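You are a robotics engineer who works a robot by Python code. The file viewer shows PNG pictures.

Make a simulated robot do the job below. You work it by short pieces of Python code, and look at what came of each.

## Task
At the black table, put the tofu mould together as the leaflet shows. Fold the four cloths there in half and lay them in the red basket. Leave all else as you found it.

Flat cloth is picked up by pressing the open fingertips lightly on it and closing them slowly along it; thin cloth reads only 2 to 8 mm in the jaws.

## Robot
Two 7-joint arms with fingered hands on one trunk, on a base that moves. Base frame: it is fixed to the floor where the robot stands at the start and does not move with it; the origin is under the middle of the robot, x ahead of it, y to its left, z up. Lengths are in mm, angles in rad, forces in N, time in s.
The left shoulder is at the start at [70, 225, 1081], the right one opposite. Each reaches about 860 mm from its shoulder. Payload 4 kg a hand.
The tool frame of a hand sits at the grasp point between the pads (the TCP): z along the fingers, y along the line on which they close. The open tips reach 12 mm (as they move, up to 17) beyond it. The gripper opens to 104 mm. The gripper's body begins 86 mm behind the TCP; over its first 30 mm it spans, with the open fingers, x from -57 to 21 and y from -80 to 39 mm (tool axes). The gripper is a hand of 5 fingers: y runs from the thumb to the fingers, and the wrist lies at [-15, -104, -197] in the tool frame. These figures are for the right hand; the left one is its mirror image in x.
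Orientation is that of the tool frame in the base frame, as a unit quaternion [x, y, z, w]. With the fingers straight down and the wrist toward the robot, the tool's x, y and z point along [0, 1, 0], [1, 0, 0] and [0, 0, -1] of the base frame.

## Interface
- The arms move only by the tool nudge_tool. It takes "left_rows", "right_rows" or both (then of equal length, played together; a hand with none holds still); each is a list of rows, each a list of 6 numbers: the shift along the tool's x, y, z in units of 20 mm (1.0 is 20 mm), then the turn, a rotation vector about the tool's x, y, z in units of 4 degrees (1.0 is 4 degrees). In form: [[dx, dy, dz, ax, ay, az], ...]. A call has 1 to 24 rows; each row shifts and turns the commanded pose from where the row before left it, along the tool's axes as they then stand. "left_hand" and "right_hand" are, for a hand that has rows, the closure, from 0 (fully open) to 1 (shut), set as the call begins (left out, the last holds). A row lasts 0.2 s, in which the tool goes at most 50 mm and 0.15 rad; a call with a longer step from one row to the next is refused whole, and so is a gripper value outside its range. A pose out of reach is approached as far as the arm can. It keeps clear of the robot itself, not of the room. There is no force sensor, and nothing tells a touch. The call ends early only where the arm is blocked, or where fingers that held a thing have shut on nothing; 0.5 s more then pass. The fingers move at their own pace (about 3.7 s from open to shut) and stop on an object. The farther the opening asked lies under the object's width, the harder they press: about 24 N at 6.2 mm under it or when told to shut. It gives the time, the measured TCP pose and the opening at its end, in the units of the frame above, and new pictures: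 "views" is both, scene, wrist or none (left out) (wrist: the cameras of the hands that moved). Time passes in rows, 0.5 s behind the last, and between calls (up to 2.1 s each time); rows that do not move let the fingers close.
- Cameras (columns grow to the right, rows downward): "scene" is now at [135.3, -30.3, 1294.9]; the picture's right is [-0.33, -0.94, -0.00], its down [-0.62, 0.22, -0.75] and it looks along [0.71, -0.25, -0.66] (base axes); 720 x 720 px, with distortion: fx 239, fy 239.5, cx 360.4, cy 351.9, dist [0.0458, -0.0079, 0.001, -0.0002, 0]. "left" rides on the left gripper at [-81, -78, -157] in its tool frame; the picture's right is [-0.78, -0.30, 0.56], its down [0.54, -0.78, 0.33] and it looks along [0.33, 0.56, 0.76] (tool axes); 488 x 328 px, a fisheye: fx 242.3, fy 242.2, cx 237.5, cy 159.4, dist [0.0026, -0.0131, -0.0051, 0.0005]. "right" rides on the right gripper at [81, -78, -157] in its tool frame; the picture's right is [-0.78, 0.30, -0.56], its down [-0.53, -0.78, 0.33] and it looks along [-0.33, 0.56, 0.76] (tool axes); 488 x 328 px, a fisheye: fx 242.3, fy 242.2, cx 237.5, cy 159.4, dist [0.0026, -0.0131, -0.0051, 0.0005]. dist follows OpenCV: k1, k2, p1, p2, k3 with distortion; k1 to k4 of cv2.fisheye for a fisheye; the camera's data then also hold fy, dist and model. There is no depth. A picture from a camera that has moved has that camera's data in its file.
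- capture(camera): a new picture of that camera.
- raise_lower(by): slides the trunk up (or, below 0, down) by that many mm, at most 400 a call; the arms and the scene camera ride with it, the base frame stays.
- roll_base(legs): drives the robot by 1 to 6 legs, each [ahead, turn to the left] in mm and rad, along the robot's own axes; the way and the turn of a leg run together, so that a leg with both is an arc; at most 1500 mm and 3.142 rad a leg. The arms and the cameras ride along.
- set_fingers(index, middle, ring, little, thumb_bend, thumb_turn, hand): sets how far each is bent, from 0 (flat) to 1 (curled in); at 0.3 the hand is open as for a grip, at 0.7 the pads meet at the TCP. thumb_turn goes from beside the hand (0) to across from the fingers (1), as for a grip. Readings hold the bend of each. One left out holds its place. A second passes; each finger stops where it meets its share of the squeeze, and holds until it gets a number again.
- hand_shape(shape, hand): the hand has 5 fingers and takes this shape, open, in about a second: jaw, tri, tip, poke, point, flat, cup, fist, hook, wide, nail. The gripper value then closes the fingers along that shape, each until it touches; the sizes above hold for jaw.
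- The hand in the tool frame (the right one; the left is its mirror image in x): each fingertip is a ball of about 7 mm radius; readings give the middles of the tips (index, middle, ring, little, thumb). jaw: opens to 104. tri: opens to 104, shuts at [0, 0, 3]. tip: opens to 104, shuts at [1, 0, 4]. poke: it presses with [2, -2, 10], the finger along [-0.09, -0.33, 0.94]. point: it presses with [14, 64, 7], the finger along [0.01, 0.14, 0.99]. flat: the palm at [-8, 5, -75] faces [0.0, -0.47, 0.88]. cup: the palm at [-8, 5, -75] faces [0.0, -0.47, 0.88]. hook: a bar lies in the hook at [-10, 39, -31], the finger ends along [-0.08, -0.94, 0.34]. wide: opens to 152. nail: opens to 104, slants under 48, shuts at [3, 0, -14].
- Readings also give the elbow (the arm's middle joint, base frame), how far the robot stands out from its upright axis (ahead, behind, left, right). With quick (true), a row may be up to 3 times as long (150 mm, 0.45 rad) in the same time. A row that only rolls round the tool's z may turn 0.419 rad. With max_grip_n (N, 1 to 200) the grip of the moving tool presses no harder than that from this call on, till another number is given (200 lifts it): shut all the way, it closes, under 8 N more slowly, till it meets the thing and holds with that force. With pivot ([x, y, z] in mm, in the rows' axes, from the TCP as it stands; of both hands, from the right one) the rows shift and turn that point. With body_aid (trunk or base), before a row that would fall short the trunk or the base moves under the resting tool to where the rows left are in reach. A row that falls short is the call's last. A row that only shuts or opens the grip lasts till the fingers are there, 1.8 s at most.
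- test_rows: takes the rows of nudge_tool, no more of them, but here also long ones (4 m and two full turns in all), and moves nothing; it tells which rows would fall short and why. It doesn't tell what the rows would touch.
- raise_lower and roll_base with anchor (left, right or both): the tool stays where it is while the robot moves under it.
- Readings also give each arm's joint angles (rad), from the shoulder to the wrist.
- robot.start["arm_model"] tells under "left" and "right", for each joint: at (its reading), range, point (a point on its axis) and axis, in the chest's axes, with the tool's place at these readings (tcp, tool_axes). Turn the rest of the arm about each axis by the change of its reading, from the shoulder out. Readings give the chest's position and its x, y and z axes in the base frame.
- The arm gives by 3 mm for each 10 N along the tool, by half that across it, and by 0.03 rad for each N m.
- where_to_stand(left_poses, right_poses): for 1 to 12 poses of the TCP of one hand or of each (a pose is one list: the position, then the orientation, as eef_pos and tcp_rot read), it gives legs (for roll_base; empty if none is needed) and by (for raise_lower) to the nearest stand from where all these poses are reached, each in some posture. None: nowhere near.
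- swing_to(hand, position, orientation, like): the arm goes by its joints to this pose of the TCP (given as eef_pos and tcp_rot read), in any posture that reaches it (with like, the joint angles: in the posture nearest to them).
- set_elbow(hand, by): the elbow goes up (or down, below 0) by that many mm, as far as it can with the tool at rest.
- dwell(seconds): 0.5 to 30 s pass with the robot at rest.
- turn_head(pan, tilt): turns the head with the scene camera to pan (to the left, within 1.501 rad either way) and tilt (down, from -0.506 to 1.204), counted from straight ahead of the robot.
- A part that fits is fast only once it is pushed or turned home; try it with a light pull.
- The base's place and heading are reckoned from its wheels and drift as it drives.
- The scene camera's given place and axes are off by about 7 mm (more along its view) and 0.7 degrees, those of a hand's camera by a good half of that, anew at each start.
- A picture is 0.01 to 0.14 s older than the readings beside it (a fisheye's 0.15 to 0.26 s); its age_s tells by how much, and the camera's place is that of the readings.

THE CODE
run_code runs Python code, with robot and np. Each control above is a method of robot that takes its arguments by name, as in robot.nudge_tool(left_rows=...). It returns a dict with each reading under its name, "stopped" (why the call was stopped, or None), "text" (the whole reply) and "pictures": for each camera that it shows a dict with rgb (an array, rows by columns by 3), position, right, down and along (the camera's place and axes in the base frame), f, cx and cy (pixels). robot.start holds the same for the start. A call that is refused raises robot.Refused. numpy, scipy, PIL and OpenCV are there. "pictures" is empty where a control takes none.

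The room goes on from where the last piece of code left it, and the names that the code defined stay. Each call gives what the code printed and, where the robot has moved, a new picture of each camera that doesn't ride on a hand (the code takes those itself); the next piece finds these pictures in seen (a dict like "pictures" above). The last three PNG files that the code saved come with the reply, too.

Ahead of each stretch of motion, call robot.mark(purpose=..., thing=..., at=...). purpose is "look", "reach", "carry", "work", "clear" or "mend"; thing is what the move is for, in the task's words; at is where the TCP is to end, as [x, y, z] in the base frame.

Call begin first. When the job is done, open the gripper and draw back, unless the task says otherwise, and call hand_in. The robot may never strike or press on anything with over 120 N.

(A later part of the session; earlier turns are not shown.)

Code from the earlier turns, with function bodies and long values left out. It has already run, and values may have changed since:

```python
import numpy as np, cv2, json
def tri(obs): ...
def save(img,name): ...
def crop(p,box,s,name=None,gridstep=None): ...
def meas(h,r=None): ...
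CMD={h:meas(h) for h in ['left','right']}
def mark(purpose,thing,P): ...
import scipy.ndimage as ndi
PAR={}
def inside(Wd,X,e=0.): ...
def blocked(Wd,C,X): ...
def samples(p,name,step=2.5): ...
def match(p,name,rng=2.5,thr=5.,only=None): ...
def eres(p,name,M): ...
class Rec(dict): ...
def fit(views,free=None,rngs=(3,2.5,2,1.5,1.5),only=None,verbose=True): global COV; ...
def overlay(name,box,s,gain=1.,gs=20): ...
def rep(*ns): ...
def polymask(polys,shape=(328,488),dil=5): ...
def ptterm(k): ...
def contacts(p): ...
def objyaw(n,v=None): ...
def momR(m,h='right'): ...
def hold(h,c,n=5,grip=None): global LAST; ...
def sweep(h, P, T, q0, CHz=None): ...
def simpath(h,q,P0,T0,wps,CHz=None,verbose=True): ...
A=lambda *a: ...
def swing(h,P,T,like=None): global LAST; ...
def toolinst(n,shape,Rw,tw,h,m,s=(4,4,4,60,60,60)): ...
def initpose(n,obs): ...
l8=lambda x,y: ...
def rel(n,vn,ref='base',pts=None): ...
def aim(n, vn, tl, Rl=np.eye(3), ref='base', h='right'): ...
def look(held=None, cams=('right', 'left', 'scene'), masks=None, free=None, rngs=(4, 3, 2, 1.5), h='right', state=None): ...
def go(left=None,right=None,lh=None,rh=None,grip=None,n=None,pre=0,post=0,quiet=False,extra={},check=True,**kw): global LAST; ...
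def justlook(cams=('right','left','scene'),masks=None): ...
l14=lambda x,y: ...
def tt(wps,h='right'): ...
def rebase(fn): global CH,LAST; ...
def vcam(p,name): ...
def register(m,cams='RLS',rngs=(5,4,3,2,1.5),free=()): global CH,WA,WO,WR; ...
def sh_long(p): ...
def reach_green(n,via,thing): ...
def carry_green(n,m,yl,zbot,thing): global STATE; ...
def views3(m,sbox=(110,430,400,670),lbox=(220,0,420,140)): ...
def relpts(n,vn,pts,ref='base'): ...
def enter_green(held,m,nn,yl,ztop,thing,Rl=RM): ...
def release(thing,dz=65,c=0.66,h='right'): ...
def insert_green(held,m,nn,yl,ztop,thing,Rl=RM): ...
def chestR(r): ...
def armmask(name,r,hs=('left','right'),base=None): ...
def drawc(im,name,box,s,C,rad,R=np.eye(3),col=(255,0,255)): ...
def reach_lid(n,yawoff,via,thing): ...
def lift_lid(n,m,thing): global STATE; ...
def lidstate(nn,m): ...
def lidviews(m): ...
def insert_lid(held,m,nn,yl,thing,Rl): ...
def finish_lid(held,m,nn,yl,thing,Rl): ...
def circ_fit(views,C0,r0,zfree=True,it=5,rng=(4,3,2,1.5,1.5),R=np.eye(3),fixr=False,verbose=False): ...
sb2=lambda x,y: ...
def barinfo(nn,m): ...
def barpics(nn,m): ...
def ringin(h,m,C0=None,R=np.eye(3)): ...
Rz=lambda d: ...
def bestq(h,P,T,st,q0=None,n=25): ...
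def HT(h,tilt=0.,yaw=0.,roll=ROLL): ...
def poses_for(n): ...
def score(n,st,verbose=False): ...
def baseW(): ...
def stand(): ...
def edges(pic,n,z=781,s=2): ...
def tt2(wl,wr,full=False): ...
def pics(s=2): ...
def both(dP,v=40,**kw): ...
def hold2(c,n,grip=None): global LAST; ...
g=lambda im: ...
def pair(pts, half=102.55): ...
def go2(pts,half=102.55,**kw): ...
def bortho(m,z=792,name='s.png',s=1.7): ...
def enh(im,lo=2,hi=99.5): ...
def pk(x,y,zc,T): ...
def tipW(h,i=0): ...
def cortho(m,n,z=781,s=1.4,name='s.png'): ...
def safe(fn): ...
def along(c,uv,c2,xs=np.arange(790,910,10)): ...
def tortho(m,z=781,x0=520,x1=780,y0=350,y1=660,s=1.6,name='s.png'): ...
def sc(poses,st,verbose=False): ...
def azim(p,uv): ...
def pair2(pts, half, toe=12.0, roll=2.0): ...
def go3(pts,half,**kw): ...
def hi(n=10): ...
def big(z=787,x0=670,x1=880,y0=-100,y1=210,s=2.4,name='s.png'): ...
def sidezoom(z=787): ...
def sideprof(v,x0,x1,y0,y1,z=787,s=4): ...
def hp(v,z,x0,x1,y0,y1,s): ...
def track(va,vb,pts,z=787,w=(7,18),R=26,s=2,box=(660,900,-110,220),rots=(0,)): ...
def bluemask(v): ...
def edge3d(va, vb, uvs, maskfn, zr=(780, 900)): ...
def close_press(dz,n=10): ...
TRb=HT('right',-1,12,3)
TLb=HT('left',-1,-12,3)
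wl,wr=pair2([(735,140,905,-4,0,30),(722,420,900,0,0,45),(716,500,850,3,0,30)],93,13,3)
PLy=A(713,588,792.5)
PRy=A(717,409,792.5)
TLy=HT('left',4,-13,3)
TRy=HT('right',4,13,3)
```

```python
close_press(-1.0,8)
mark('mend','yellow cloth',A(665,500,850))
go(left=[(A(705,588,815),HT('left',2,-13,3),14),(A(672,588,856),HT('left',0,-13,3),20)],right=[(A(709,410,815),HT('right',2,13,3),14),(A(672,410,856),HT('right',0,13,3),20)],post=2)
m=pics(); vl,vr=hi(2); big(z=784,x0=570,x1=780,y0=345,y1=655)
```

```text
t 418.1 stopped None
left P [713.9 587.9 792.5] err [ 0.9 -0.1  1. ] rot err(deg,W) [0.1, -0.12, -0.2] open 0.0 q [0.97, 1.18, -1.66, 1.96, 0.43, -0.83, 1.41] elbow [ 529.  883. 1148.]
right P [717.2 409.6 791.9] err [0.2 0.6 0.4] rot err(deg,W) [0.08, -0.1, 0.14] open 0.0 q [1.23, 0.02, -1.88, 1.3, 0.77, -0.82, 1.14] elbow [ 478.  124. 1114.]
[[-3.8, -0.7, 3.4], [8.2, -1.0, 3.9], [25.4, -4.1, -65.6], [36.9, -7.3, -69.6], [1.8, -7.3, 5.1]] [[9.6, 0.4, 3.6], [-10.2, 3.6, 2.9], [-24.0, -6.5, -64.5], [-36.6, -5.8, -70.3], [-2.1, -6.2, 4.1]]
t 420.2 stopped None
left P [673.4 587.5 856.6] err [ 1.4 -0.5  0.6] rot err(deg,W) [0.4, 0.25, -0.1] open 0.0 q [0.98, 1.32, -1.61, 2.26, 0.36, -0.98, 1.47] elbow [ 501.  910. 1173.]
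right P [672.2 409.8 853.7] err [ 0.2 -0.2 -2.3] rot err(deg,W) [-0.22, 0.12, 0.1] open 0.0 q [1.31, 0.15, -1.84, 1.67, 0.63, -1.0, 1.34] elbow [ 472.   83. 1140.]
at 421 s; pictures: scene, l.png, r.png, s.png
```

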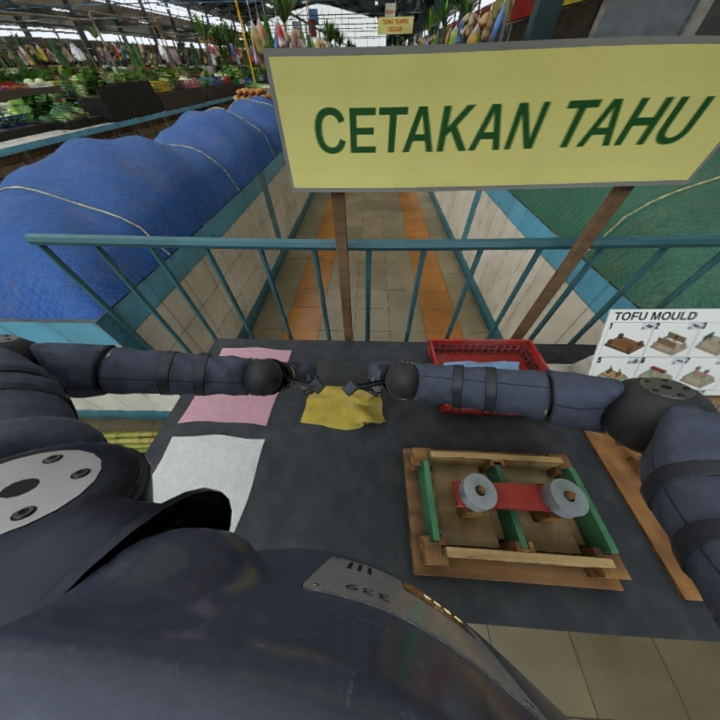

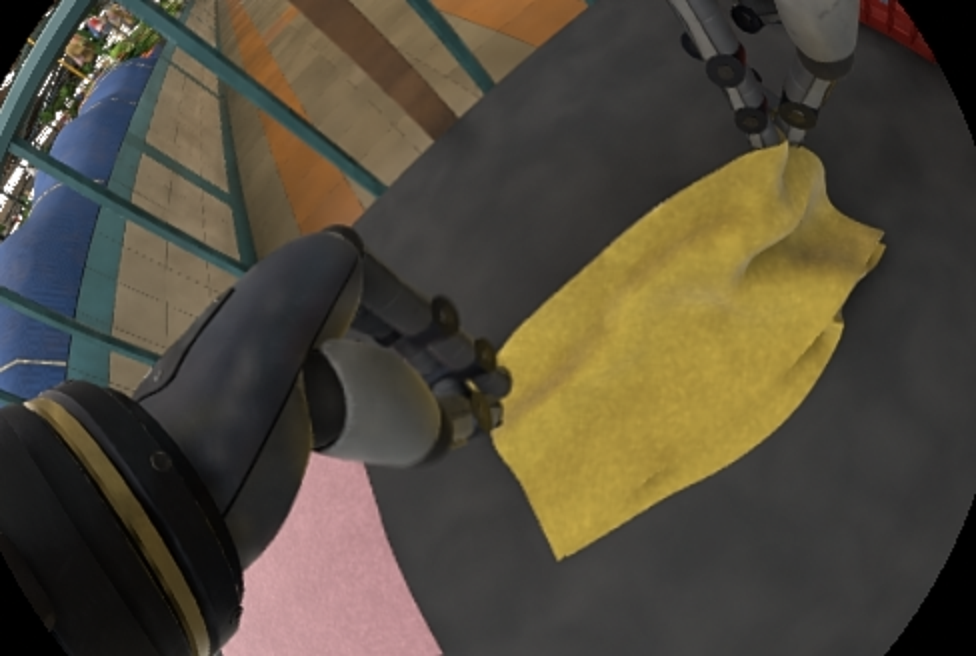

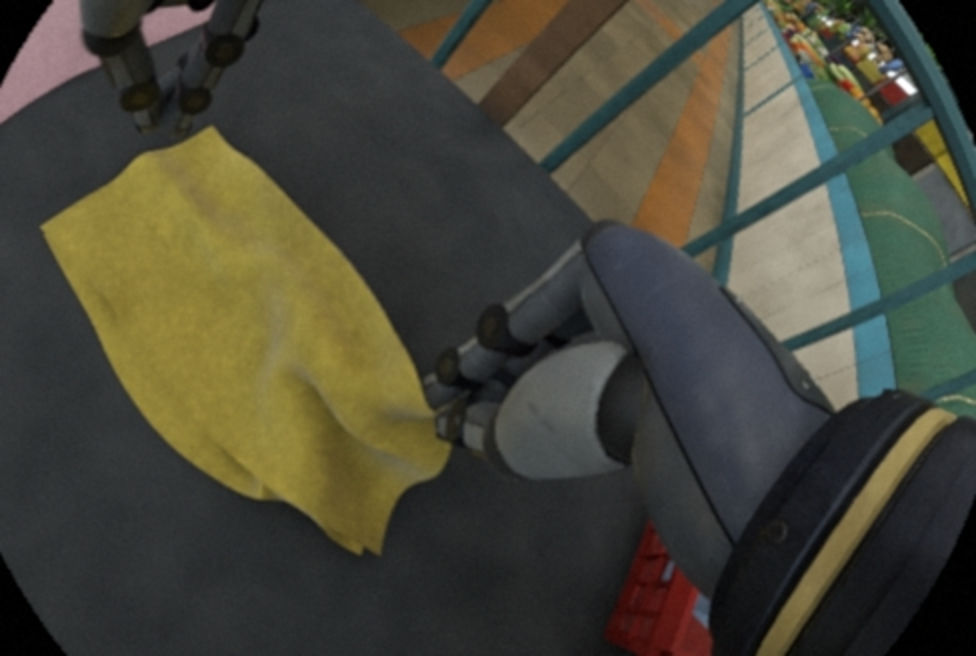

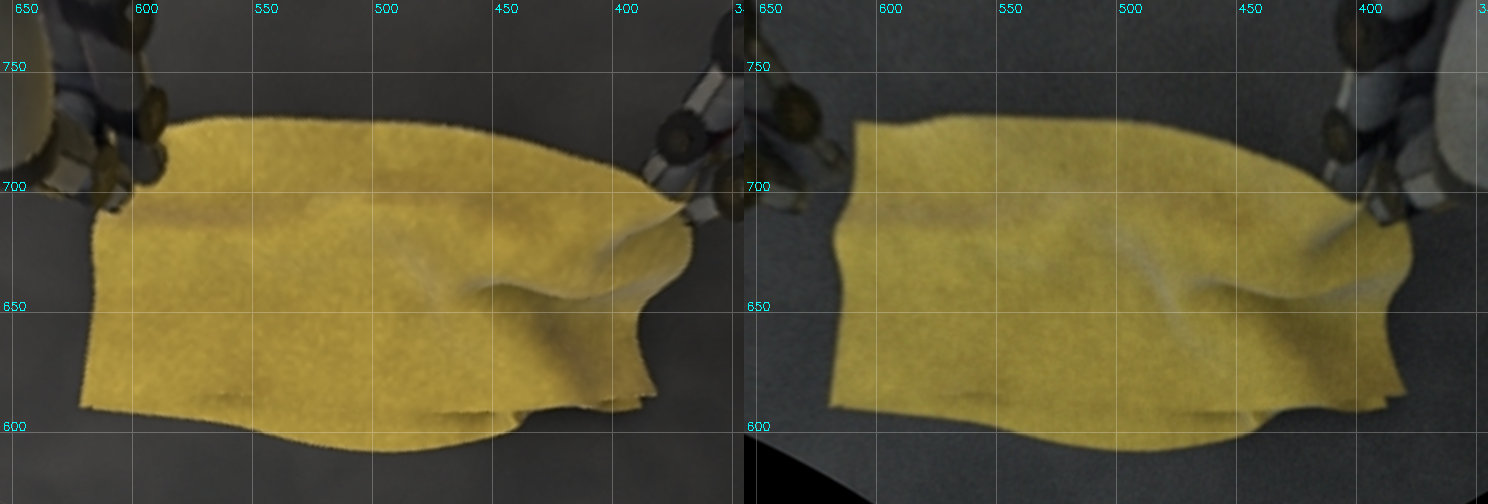

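```python
mark('mend','yellow cloth',A(718,408,800))
go(left=[(A(650,596,850),HT('left',0,-6,7),8)],right=[(A(700,408,822),HT('right',0,11,3),14),(A(719,407,799),HT('right',0,10,3),10)],lh=0.64)
r=hold('right',0.64,6)
if r['stopped']: CMD['right']=meas('right')
mark('reach','yellow cloth',A(650,503,845))
go(right=[(A(716,407,828),HT('right',0,9,4),14),(A(690,409,848),HT('right',0,7,6),22),(A(650,411,848),HT('right',0,4,7),22)],post=2)
m=pics(); vl,vr=hi(4); big(z=784,x0=570,x1=780,y0=345,y1=655)
```

```text
t 423.6 stopped None
left P [651.6 595.3 850.5] err [ 1.6 -0.7  0.5] rot err(deg,W) [-0.04, -0.15, -0.08] open 36.8 q [0.9, 1.36, -1.61, 2.31, 0.24, -1.0, 1.69] elbow [ 488.  920. 1175.]
right P [719.  407.1 796.6] err [-0.   0.1 -2.4] rot err(deg,W) [-0.24, 0.04, 0.11] open 0.0 q [1.22, 0.05, -1.87, 1.36, 0.62, -0.86, 1.29] elbow [ 475.  117. 1109.]
t 425.5 stopped None
right P [719.  406.8 796.7] err [-0.  -0.2 -2.3] rot err(deg,W) [-0.24, 0.05, 0.01] open 39.1 q [1.22, 0.05, -1.87, 1.36, 0.62, -0.87, 1.29] elbow [ 475.  117. 1109.]
[[9.2, 25.8, 3.3], [-9.0, 26.0, 4.1], [-25.5, -6.9, -55.8], [-36.6, -8.7, -61.9], [0.3, -26.5, 3.3]] [0.55, 0.55, 0.95, 0.96, 0.55, 1.0]
t 427.5 stopped None
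right P [650.2 410.8 845.9] err [ 0.2 -0.2 -2.1] rot err(deg,W) [0.02, 0.1, 0.16] open 39.1 q [1.24, 0.18, -1.83, 1.75, 0.53, -1.1, 1.54] elbow [ 463.   78. 1121.]
at 428 s; pictures: scene, l.png, r.png, s.png
```

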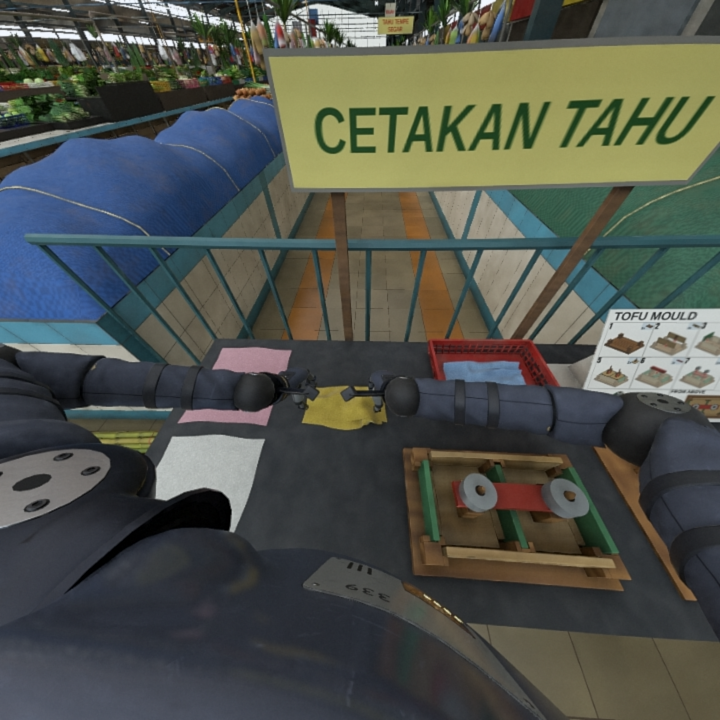

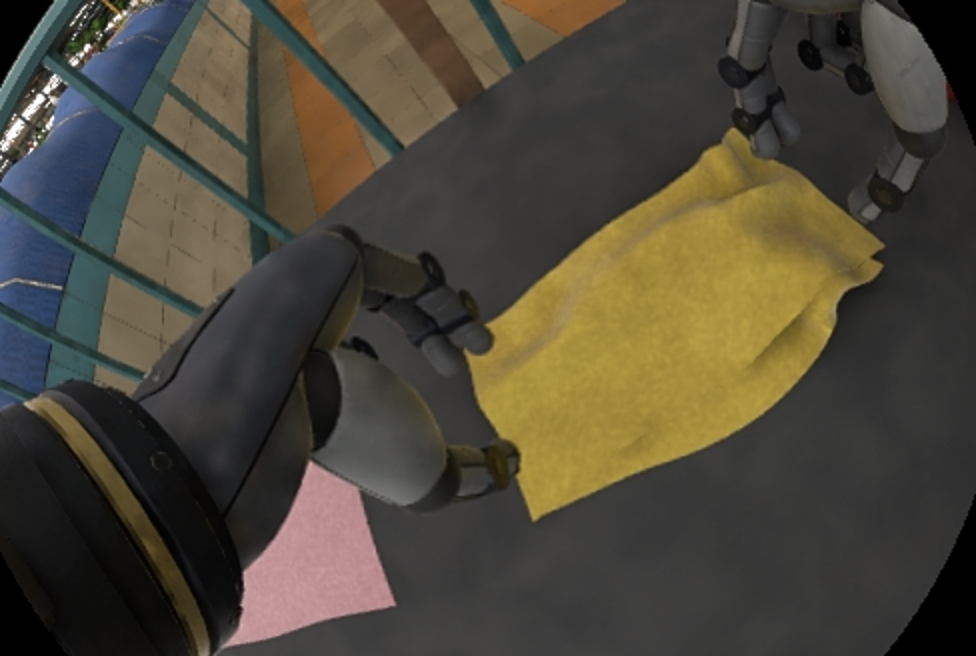

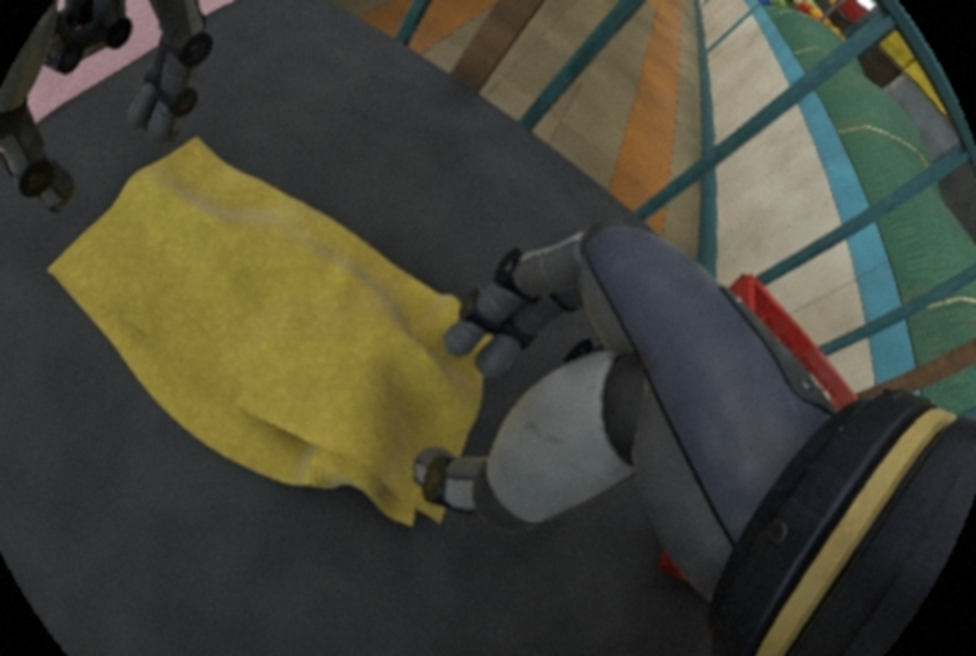

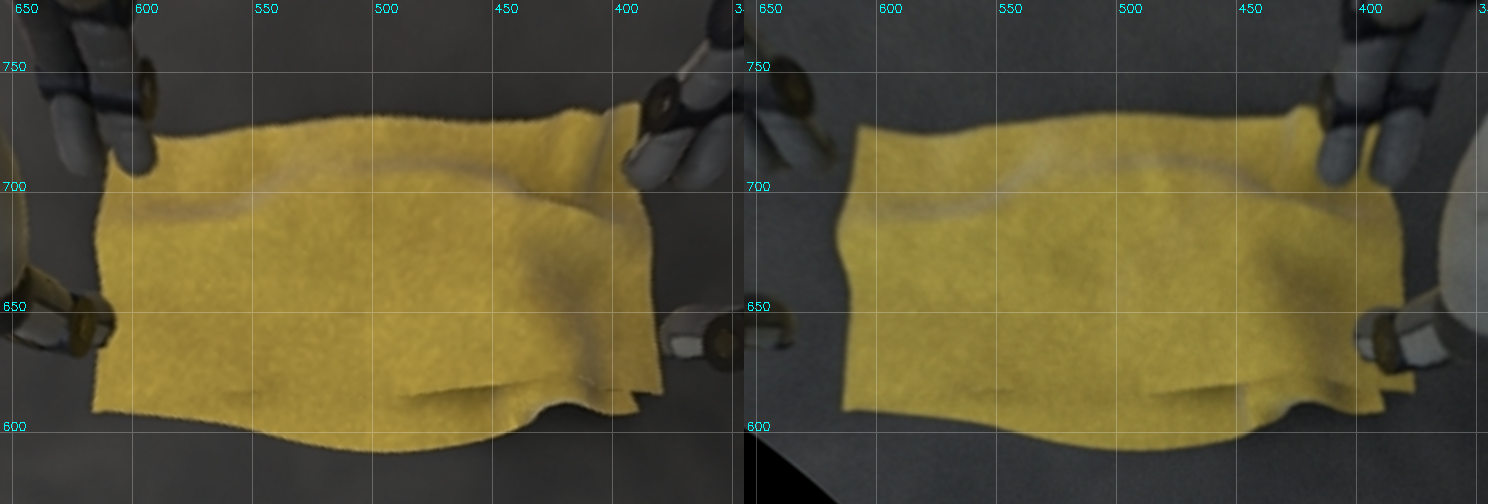

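```python
PLy=A(645,590,791.3); PRy=A(655,414,793.0)
TLy=HT('left',-0.5,-4,8); TRy=HT('right',-0.5,4,8)
print(np.linalg.norm((PLy+TLy@A(-81,-78,-157))-(PRy+TRy@A(81,-78,-157))))
mark('reach','yellow cloth',(PLy+PRy)/2)
go(left=[(PLy+A(0,0,12),TLy,20),(PLy,TLy,6)],right=[(PRy+A(0,0,12),TRy,20),(PRy,TRy,6)],post=1)
for h in ('left','right'): print(h,[tipW(h,i).round(1) for i in (0,1,4)])
m=pics(); vl,vr=hi(2); big(z=784,x0=570,x1=780,y0=345,y1=655)
```

```text
71.37035467381367
t 429.2 stopped None
left P [646.8 589.1 793.3] err [ 1.8 -0.9  2. ] rot err(deg,W) [0.25, -0.14, -0.32] open 37.4 q [0.82, 1.25, -1.7, 2.18, 0.04, -0.98, 1.86] elbow [ 503.  901. 1145.]
right P [655.5 413.9 792.9] err [ 0.5 -0.1 -0.1] rot err(deg,W) [-0.09, -0.08, 0.3] open 38.9 q [1.14, 0.15, -1.86, 1.62, 0.42, -1.0, 1.55] elbow [ 453.   89. 1087.]
left [array([671. , 577.8, 791.2]), array([673. , 595.1, 789.5]), array([620.1, 591.3, 790.5])]
right [array([680.5, 425.4, 791.2]), array([682. , 407.9, 788.9]), array([629. , 412.6, 789.4])]
at 429 s; pictures: scene, l.png, r.png, s.png
```

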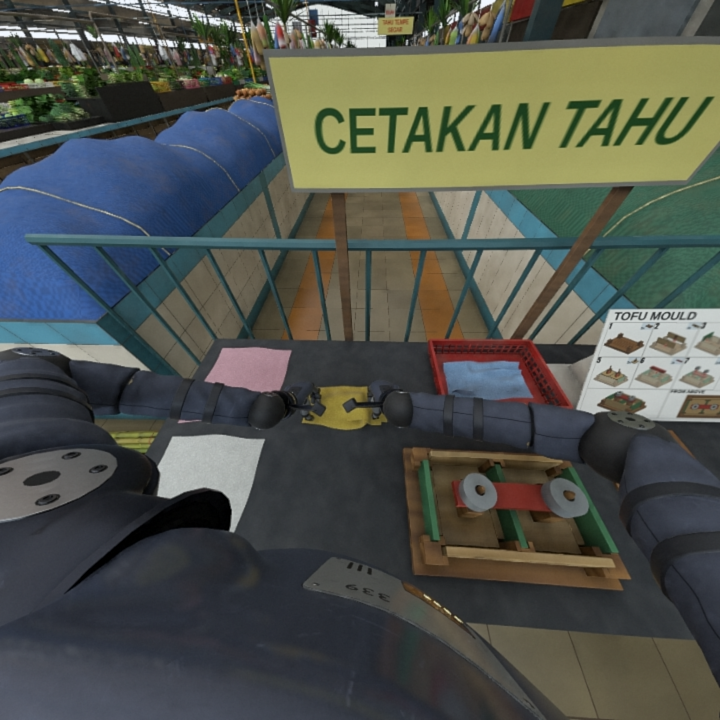

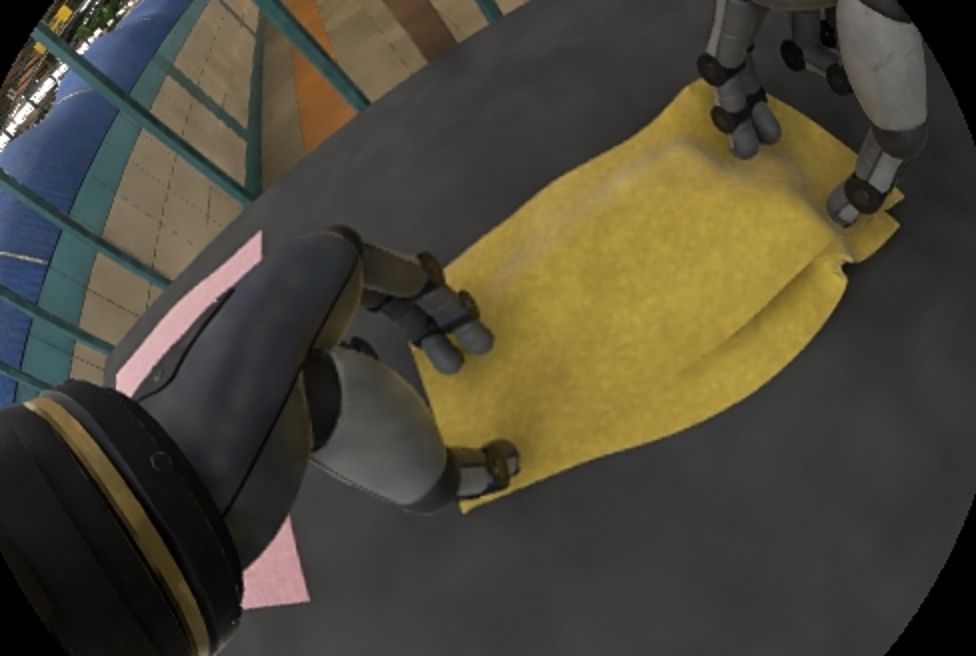

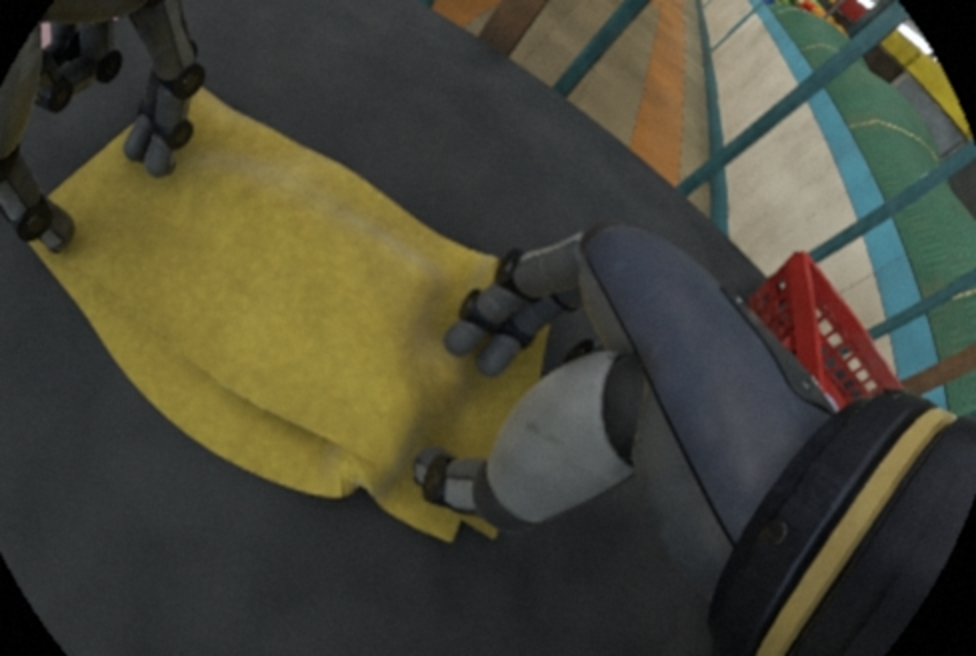

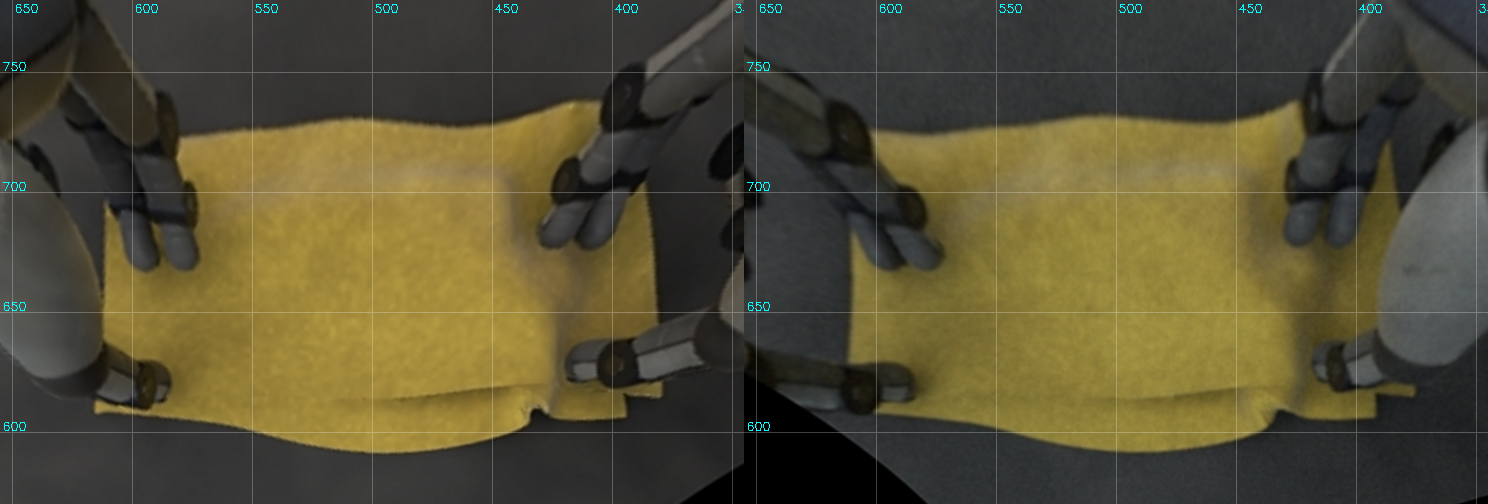

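```python
close_press(-1.5,8)
m=pics(); vl,vr=hi(2); big(z=784,x0=570,x1=780,y0=345,y1=655,name='a.png')
mark('carry','yellow cloth',A(665,502,835))
go(left=[(A(658,589,835),HT('left',-2,-5,8),12)],right=[(A(668,415,835),HT('right',-2,5,8),12)],post=2)
m=pics(); vl,vr=hi(2); big(z=784,x0=570,x1=780,y0=345,y1=655)
```

```text
t 431.5 stopped None
left P [647.8 588.4 793.5] err [ 2.8 -1.6  3.7] rot err(deg,W) [0.03, -0.41, -0.14] open 0.0 q [0.82, 1.25, -1.7, 2.18, 0.04, -0.98, 1.87] elbow [ 503.  901. 1145.]
right P [655.2 415.  790.9] err [ 0.2  1.  -0.6] rot err(deg,W) [0.01, 0.15, 0.38] open 0.0 q [1.13, 0.15, -1.86, 1.61, 0.42, -0.99, 1.55] elbow [ 453.   89. 1086.]
[[-9.8, 2.8, 3.7], [9.4, 3.9, 3.3], [25.4, -7.8, -56.2], [36.0, -8.1, -61.4], [0.3, -12.0, 3.4]] [[9.5, -0.2, 3.7], [-8.8, 11.7, 1.1], [-25.1, -7.1, -58.1], [-35.8, -7.4, -63.7], [-2.5, 0.1, 1.4]]
t 433.3 stopped None
left P [659.2 587.6 835.9] err [ 1.2 -1.4  0.9] rot err(deg,W) [-0.02, 0.05, -0.13] open 0.0 q [0.89, 1.32, -1.65, 2.27, 0.14, -0.99, 1.77] elbow [ 497.  912. 1165.]
right P [668.3 416.1 833.2] err [ 0.3  1.1 -1.8] rot err(deg,W) [0.14, 0.19, -0.05] open 0.0 q [1.21, 0.16, -1.83, 1.67, 0.48, -1.03, 1.53] elbow [ 461.   83. 1110.]
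at 433 s; pictures: scene, l.png, r.png, s.png
```

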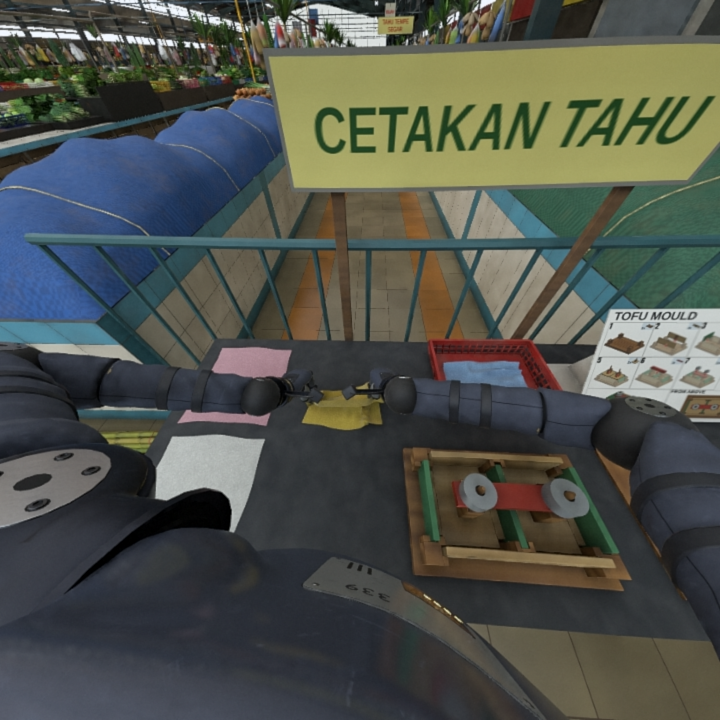

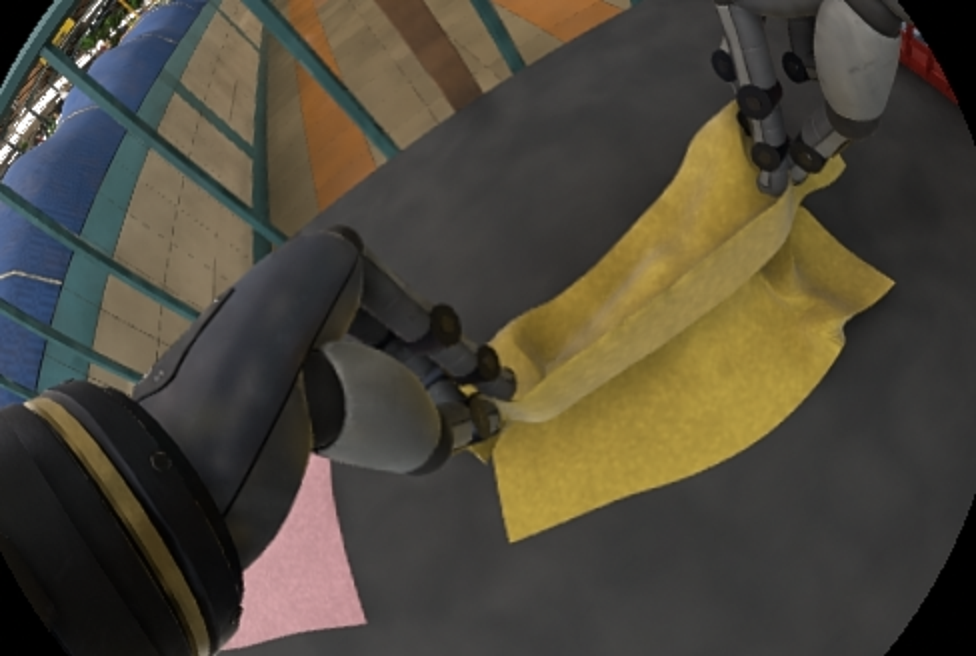

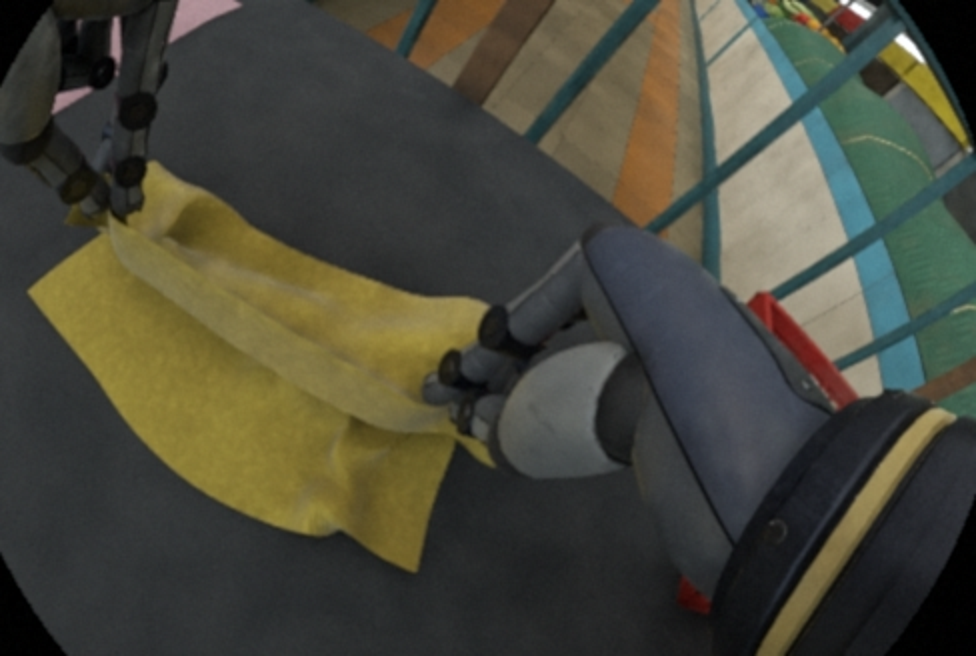

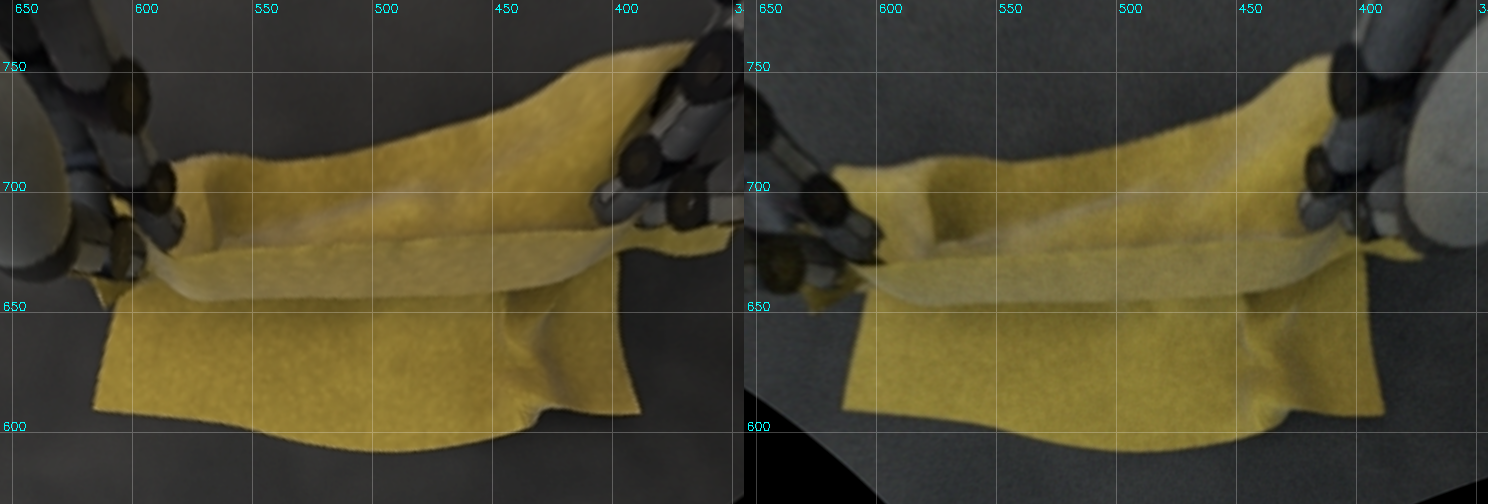

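```python
mark('carry','yellow cloth',A(650,490,1090))
wl,wr=pair2([(655,502,930,-8,0,26),(640,500,1030,-16,0,26),(650,490,1090,-20,0,20)],86.5,8,7)
if tt2(wl,wr):
    go(left=wl,right=wr,post=3)
    m=pics(); vl,vr=hi(2); S=vcam(PAR,'S'+m)
```

```text
12 left hand would fall short: row 5, 6, 7, 8, 9, 10, 11 (row 5: joint 4 at its end (1 is at the shoulder); short by 9.0 mm and 0.017 rad; the last pose is in reach with the trunk moved by -200.0 mm; with body_aid the robot looks for a place from which the rows are in reach)
at 433 s; pictures: scene
```

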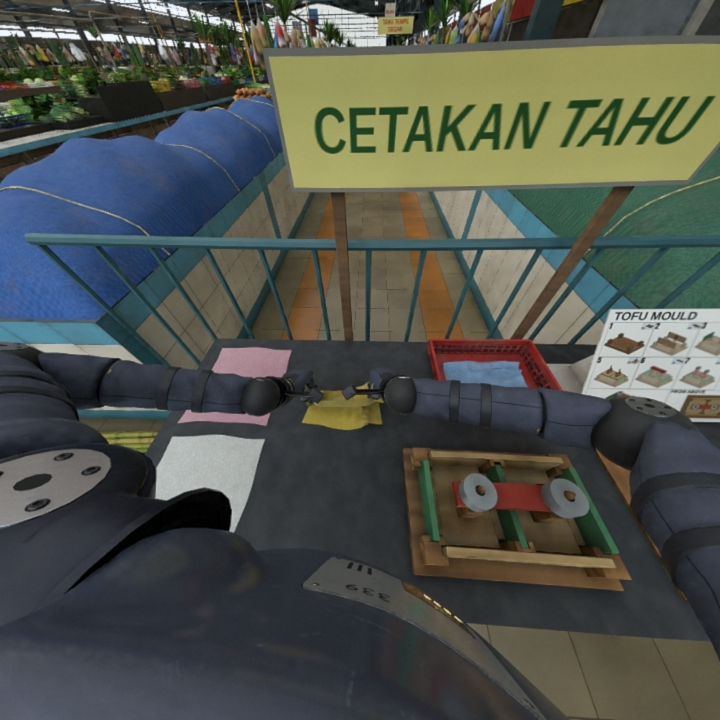

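```python
mark('carry','yellow cloth',A(715,400,1100))
wl,wr=pair2([(685,500,930,-5,0,26),(705,480,1030,-10,0,26),(715,400,1100,-14,0,22)],86.5,8,7)
if tt2(wl,wr):
    go(left=wl,right=wr,post=3)
    m=pics(); vl,vr=hi(2); S=vcam(PAR,'S'+m)
```

```text
14 every row is in reach
t 436.9 stopped None
left P [ 715.7  484.6 1100.8] err [ 0.7 -1.9  0.8] rot err(deg,W) [0.21, 0.13, -0.01] open 0.0 q [1.46, 1.08, -1.32, 2.4, 0.78, -1.52, 1.49] elbow [ 576.  850. 1218.]
right P [ 714.9  314.5 1097.8] err [-0.1  1.  -2.2] rot err(deg,W) [-0.14, 0.21, 0.12] open 0.0 q [1.66, 0.49, -1.58, 1.93, 0.9, -1.04, 1.22] elbow [ 421.  -14. 1258.]
at 438 s; pictures: scene, l.png, r.png
```

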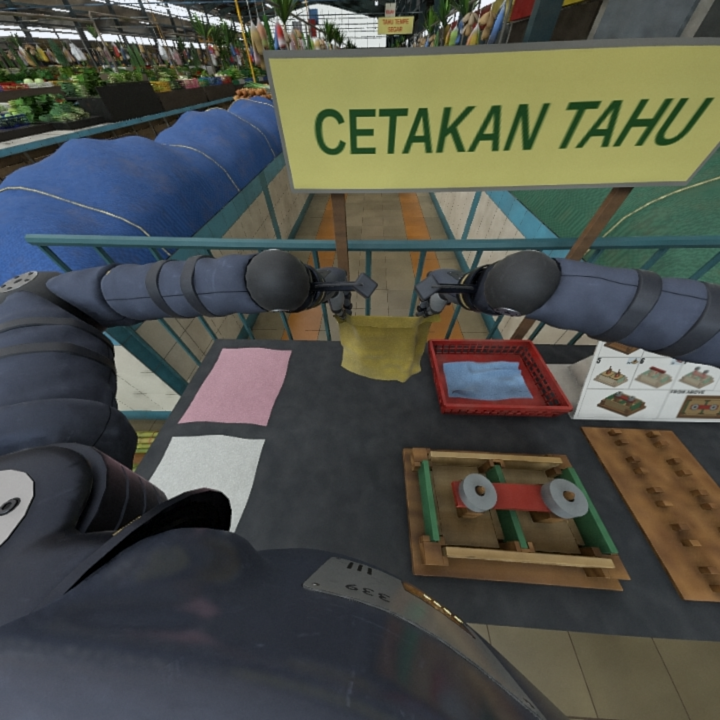

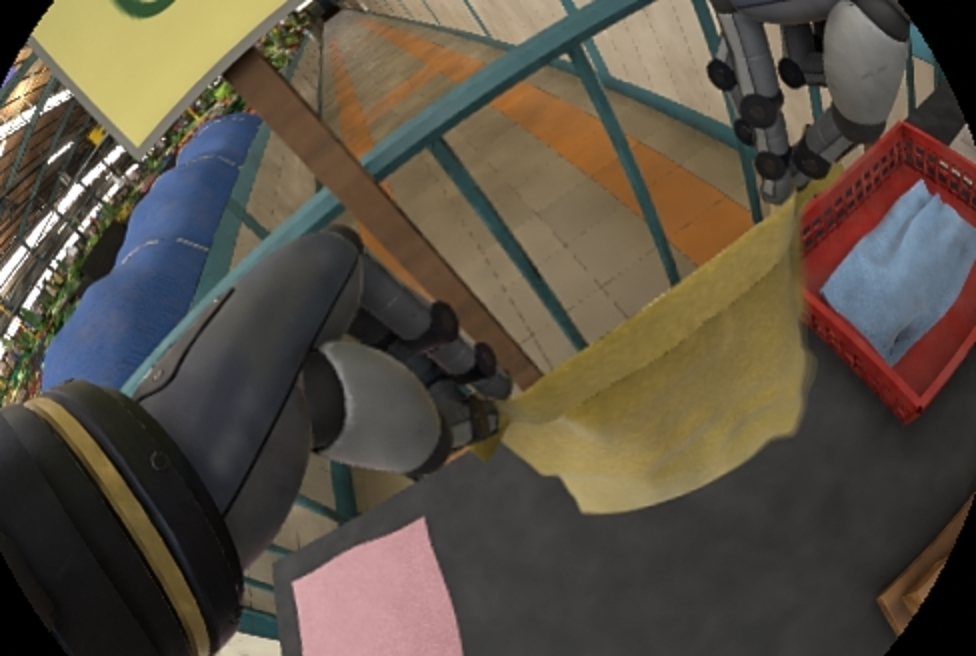

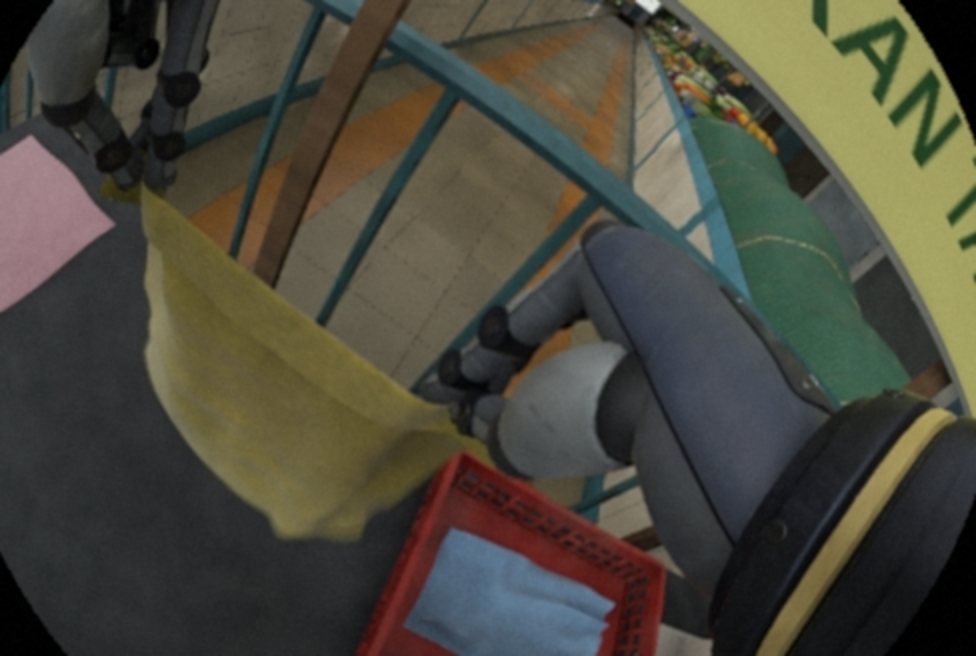

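```python
m=pics(); vl,vr=hi(6); S=vcam(PAR,'S'+m)
save(crop(vl,(220,60,440,280),4),'l.png'); save(crop(vr,(40,70,260,290),4),'r.png'); save(crop(S,(320,290,460,400),7),'s.png')
```

```text
at 438 s; pictures: l.png, r.png, s.png
```

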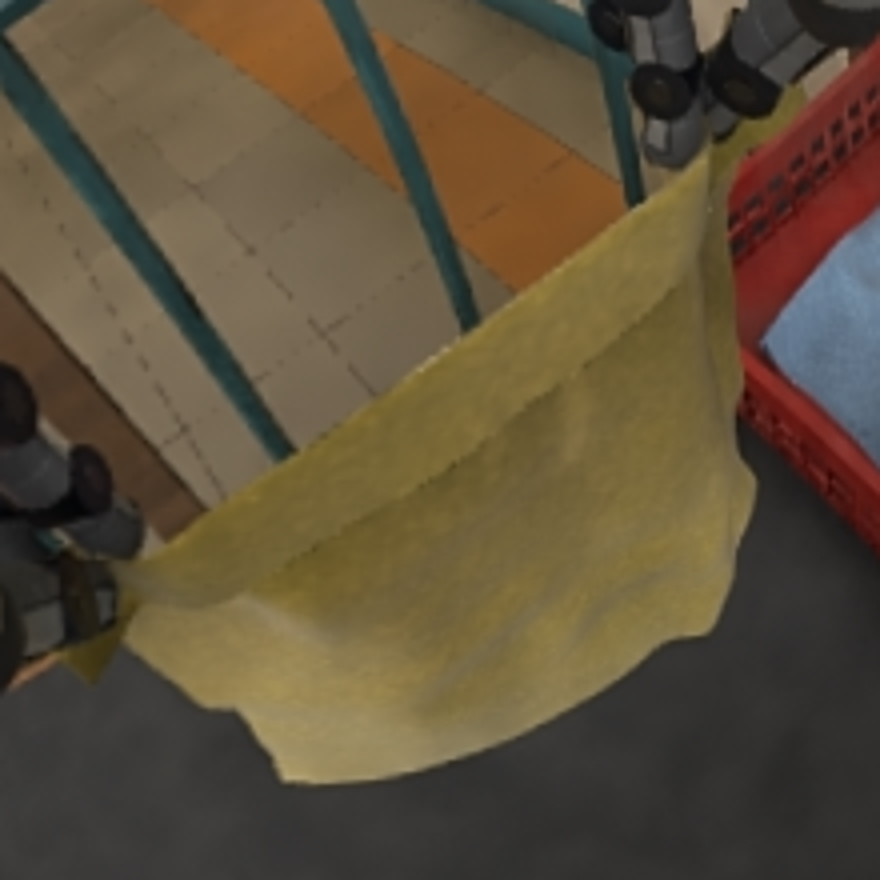

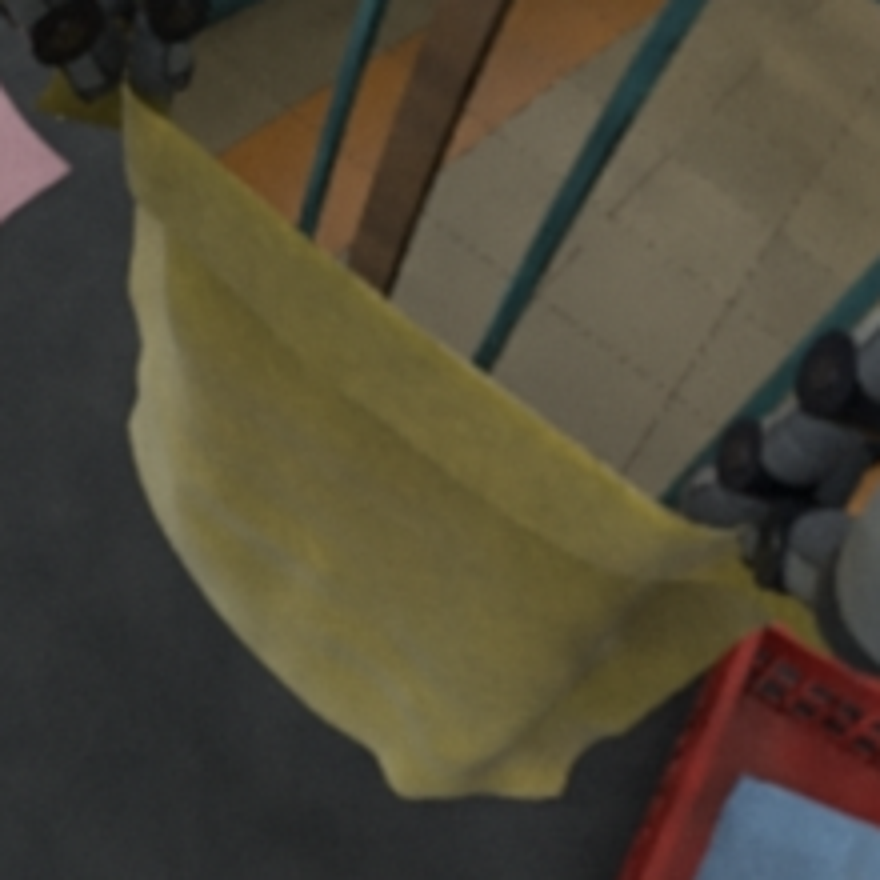

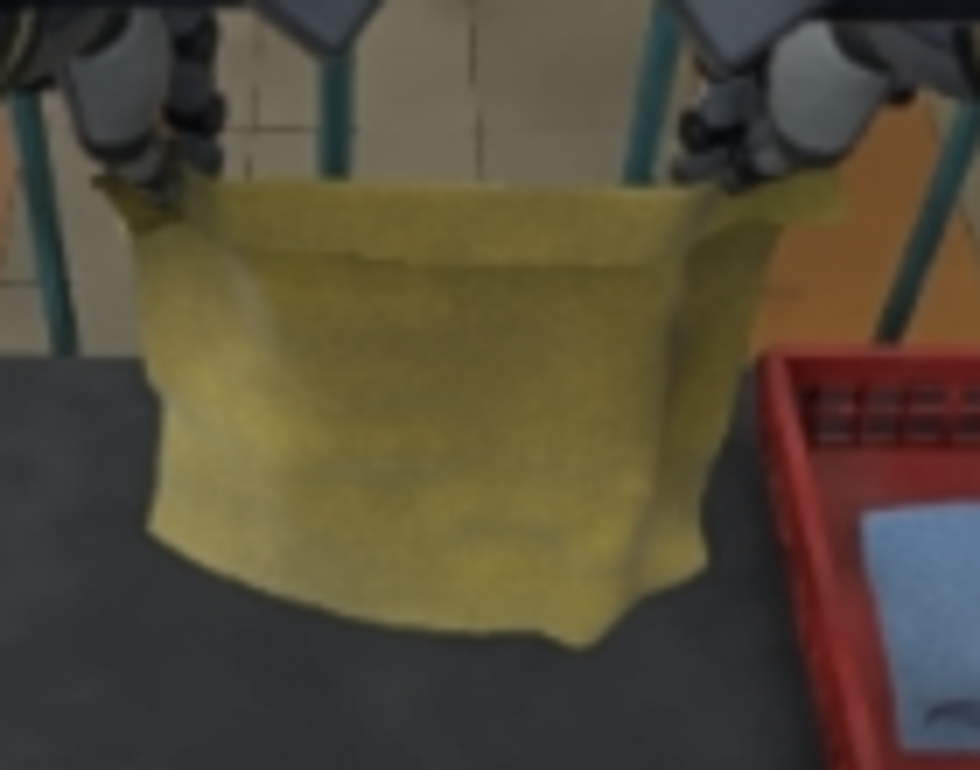

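```python
fl_=lambda u,v:(220+u/4,60+v/4); fr_=lambda u,v:(40+u/4,70+v/4); fs_=lambda u,v:(320+u/7,290+v/7)
print(tri([(vl,fl_(282,782)),(vr,fr_(130,428)),(S,fs_(147,530))]))
print(tri([(vl,fl_(712,633)),(vr,fr_(400,797)),(S,fs_(582,650))]))
print(tri([(vl,fl_(757,480)),(vr,fr_(562,797)),(S,fs_(708,565))]))
def yelmask(v):
    im=ndi.gaussian_filter(v['rgb'].astype(float),(0.6,0.6,0)); return im[...,0]-im[...,2]-18
dS=yelmask(S); uvs=[]
for u in range(345,400,9):
    c_=dS[355:392,u]; k=np.nonzero((c_[:-1]>0)&(c_[1:]<=0))[0]
    if len(k): uvs.append((u,355+k[0]+c_[k[0]]/(c_[k[0]]-c_[k[0]+1])))
for uv,o in zip(uvs,edge3d(S,vl,uvs,yelmask,(800,930))): print(np.round(uv,1),o)
```

```text
(array([750.7, 511.1, 862.5]), [array([ 0.5, -0.9]), array([-0.5,  0.2]), array([-0.4,  0. ])])
(array([695.7, 331.3, 859.8]), [array([ 0.1, -1. ]), array([-0.2,  0.5]), array([-0.4,  0.1])])
(array([728.1, 278.5, 874.8]), [array([ 0. , -0.3]), array([-0.2, -0. ]), array([-0. ,  0.1])])
[345.  369.1] [array([738., 497., 864.])]
[354.  373.2] [array([724., 470., 863.])]
[363. 376.] [array([717., 444., 860.])]
[372.  378.6] [array([711., 418., 856.])]
[381.  380.1] [array([708., 392., 854.])]
[390.  380.4] [array([705., 366., 858.])]
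[399.  381.5] [array([698., 342., 863.])]
at 438 s; pictures: none, as the robot has not moved
```

```python
mark('carry','yellow cloth',A(695,66,1060))
wl,wr=pair2([(705,130,1102,-14,2,36),(697,66,1098,-14,3,20),(695,66,1056,-14,3,16)],86,-1,11.5)
print(np.linalg.norm((wl[-1][0]+wl[-1][1]@A(-81,-78,-157))-(wr[-1][0]+wr[-1][1]@A(81,-78,-157))))
if tt2(wl,wr):
    go(left=wl,right=wr,post=3)
    m=pics(); vl,vr=hi(2); S=vcam(PAR,'S'+m); save(crop(S,(420,290,640,420),5),'s.png')
```

```text
71.79117446814159
15 every row is in reach
t 442.6 stopped None
left P [ 690.7  150.7 1055.2] err [ 0.2 -1.2 -0.8] rot err(deg,W) [0.11, -0.01, -0.1] open 0.0 q [1.56, -0.07, -1.6, 1.51, 0.66, -1.7, 1.96] elbow [ 621.  495. 1225.]
right P [ 700.5  -20.  1053.9] err [ 1.  -0.1 -2.1] rot err(deg,W) [-0.08, 0.01, 0.04] open 0.0 q [1.53, 1.11, -1.56, 1.61, 1.63, -0.64, 0.14] elbow [ 247. -113. 1223.]
at 443 s; pictures: scene, l.png, r.png, s.png
```

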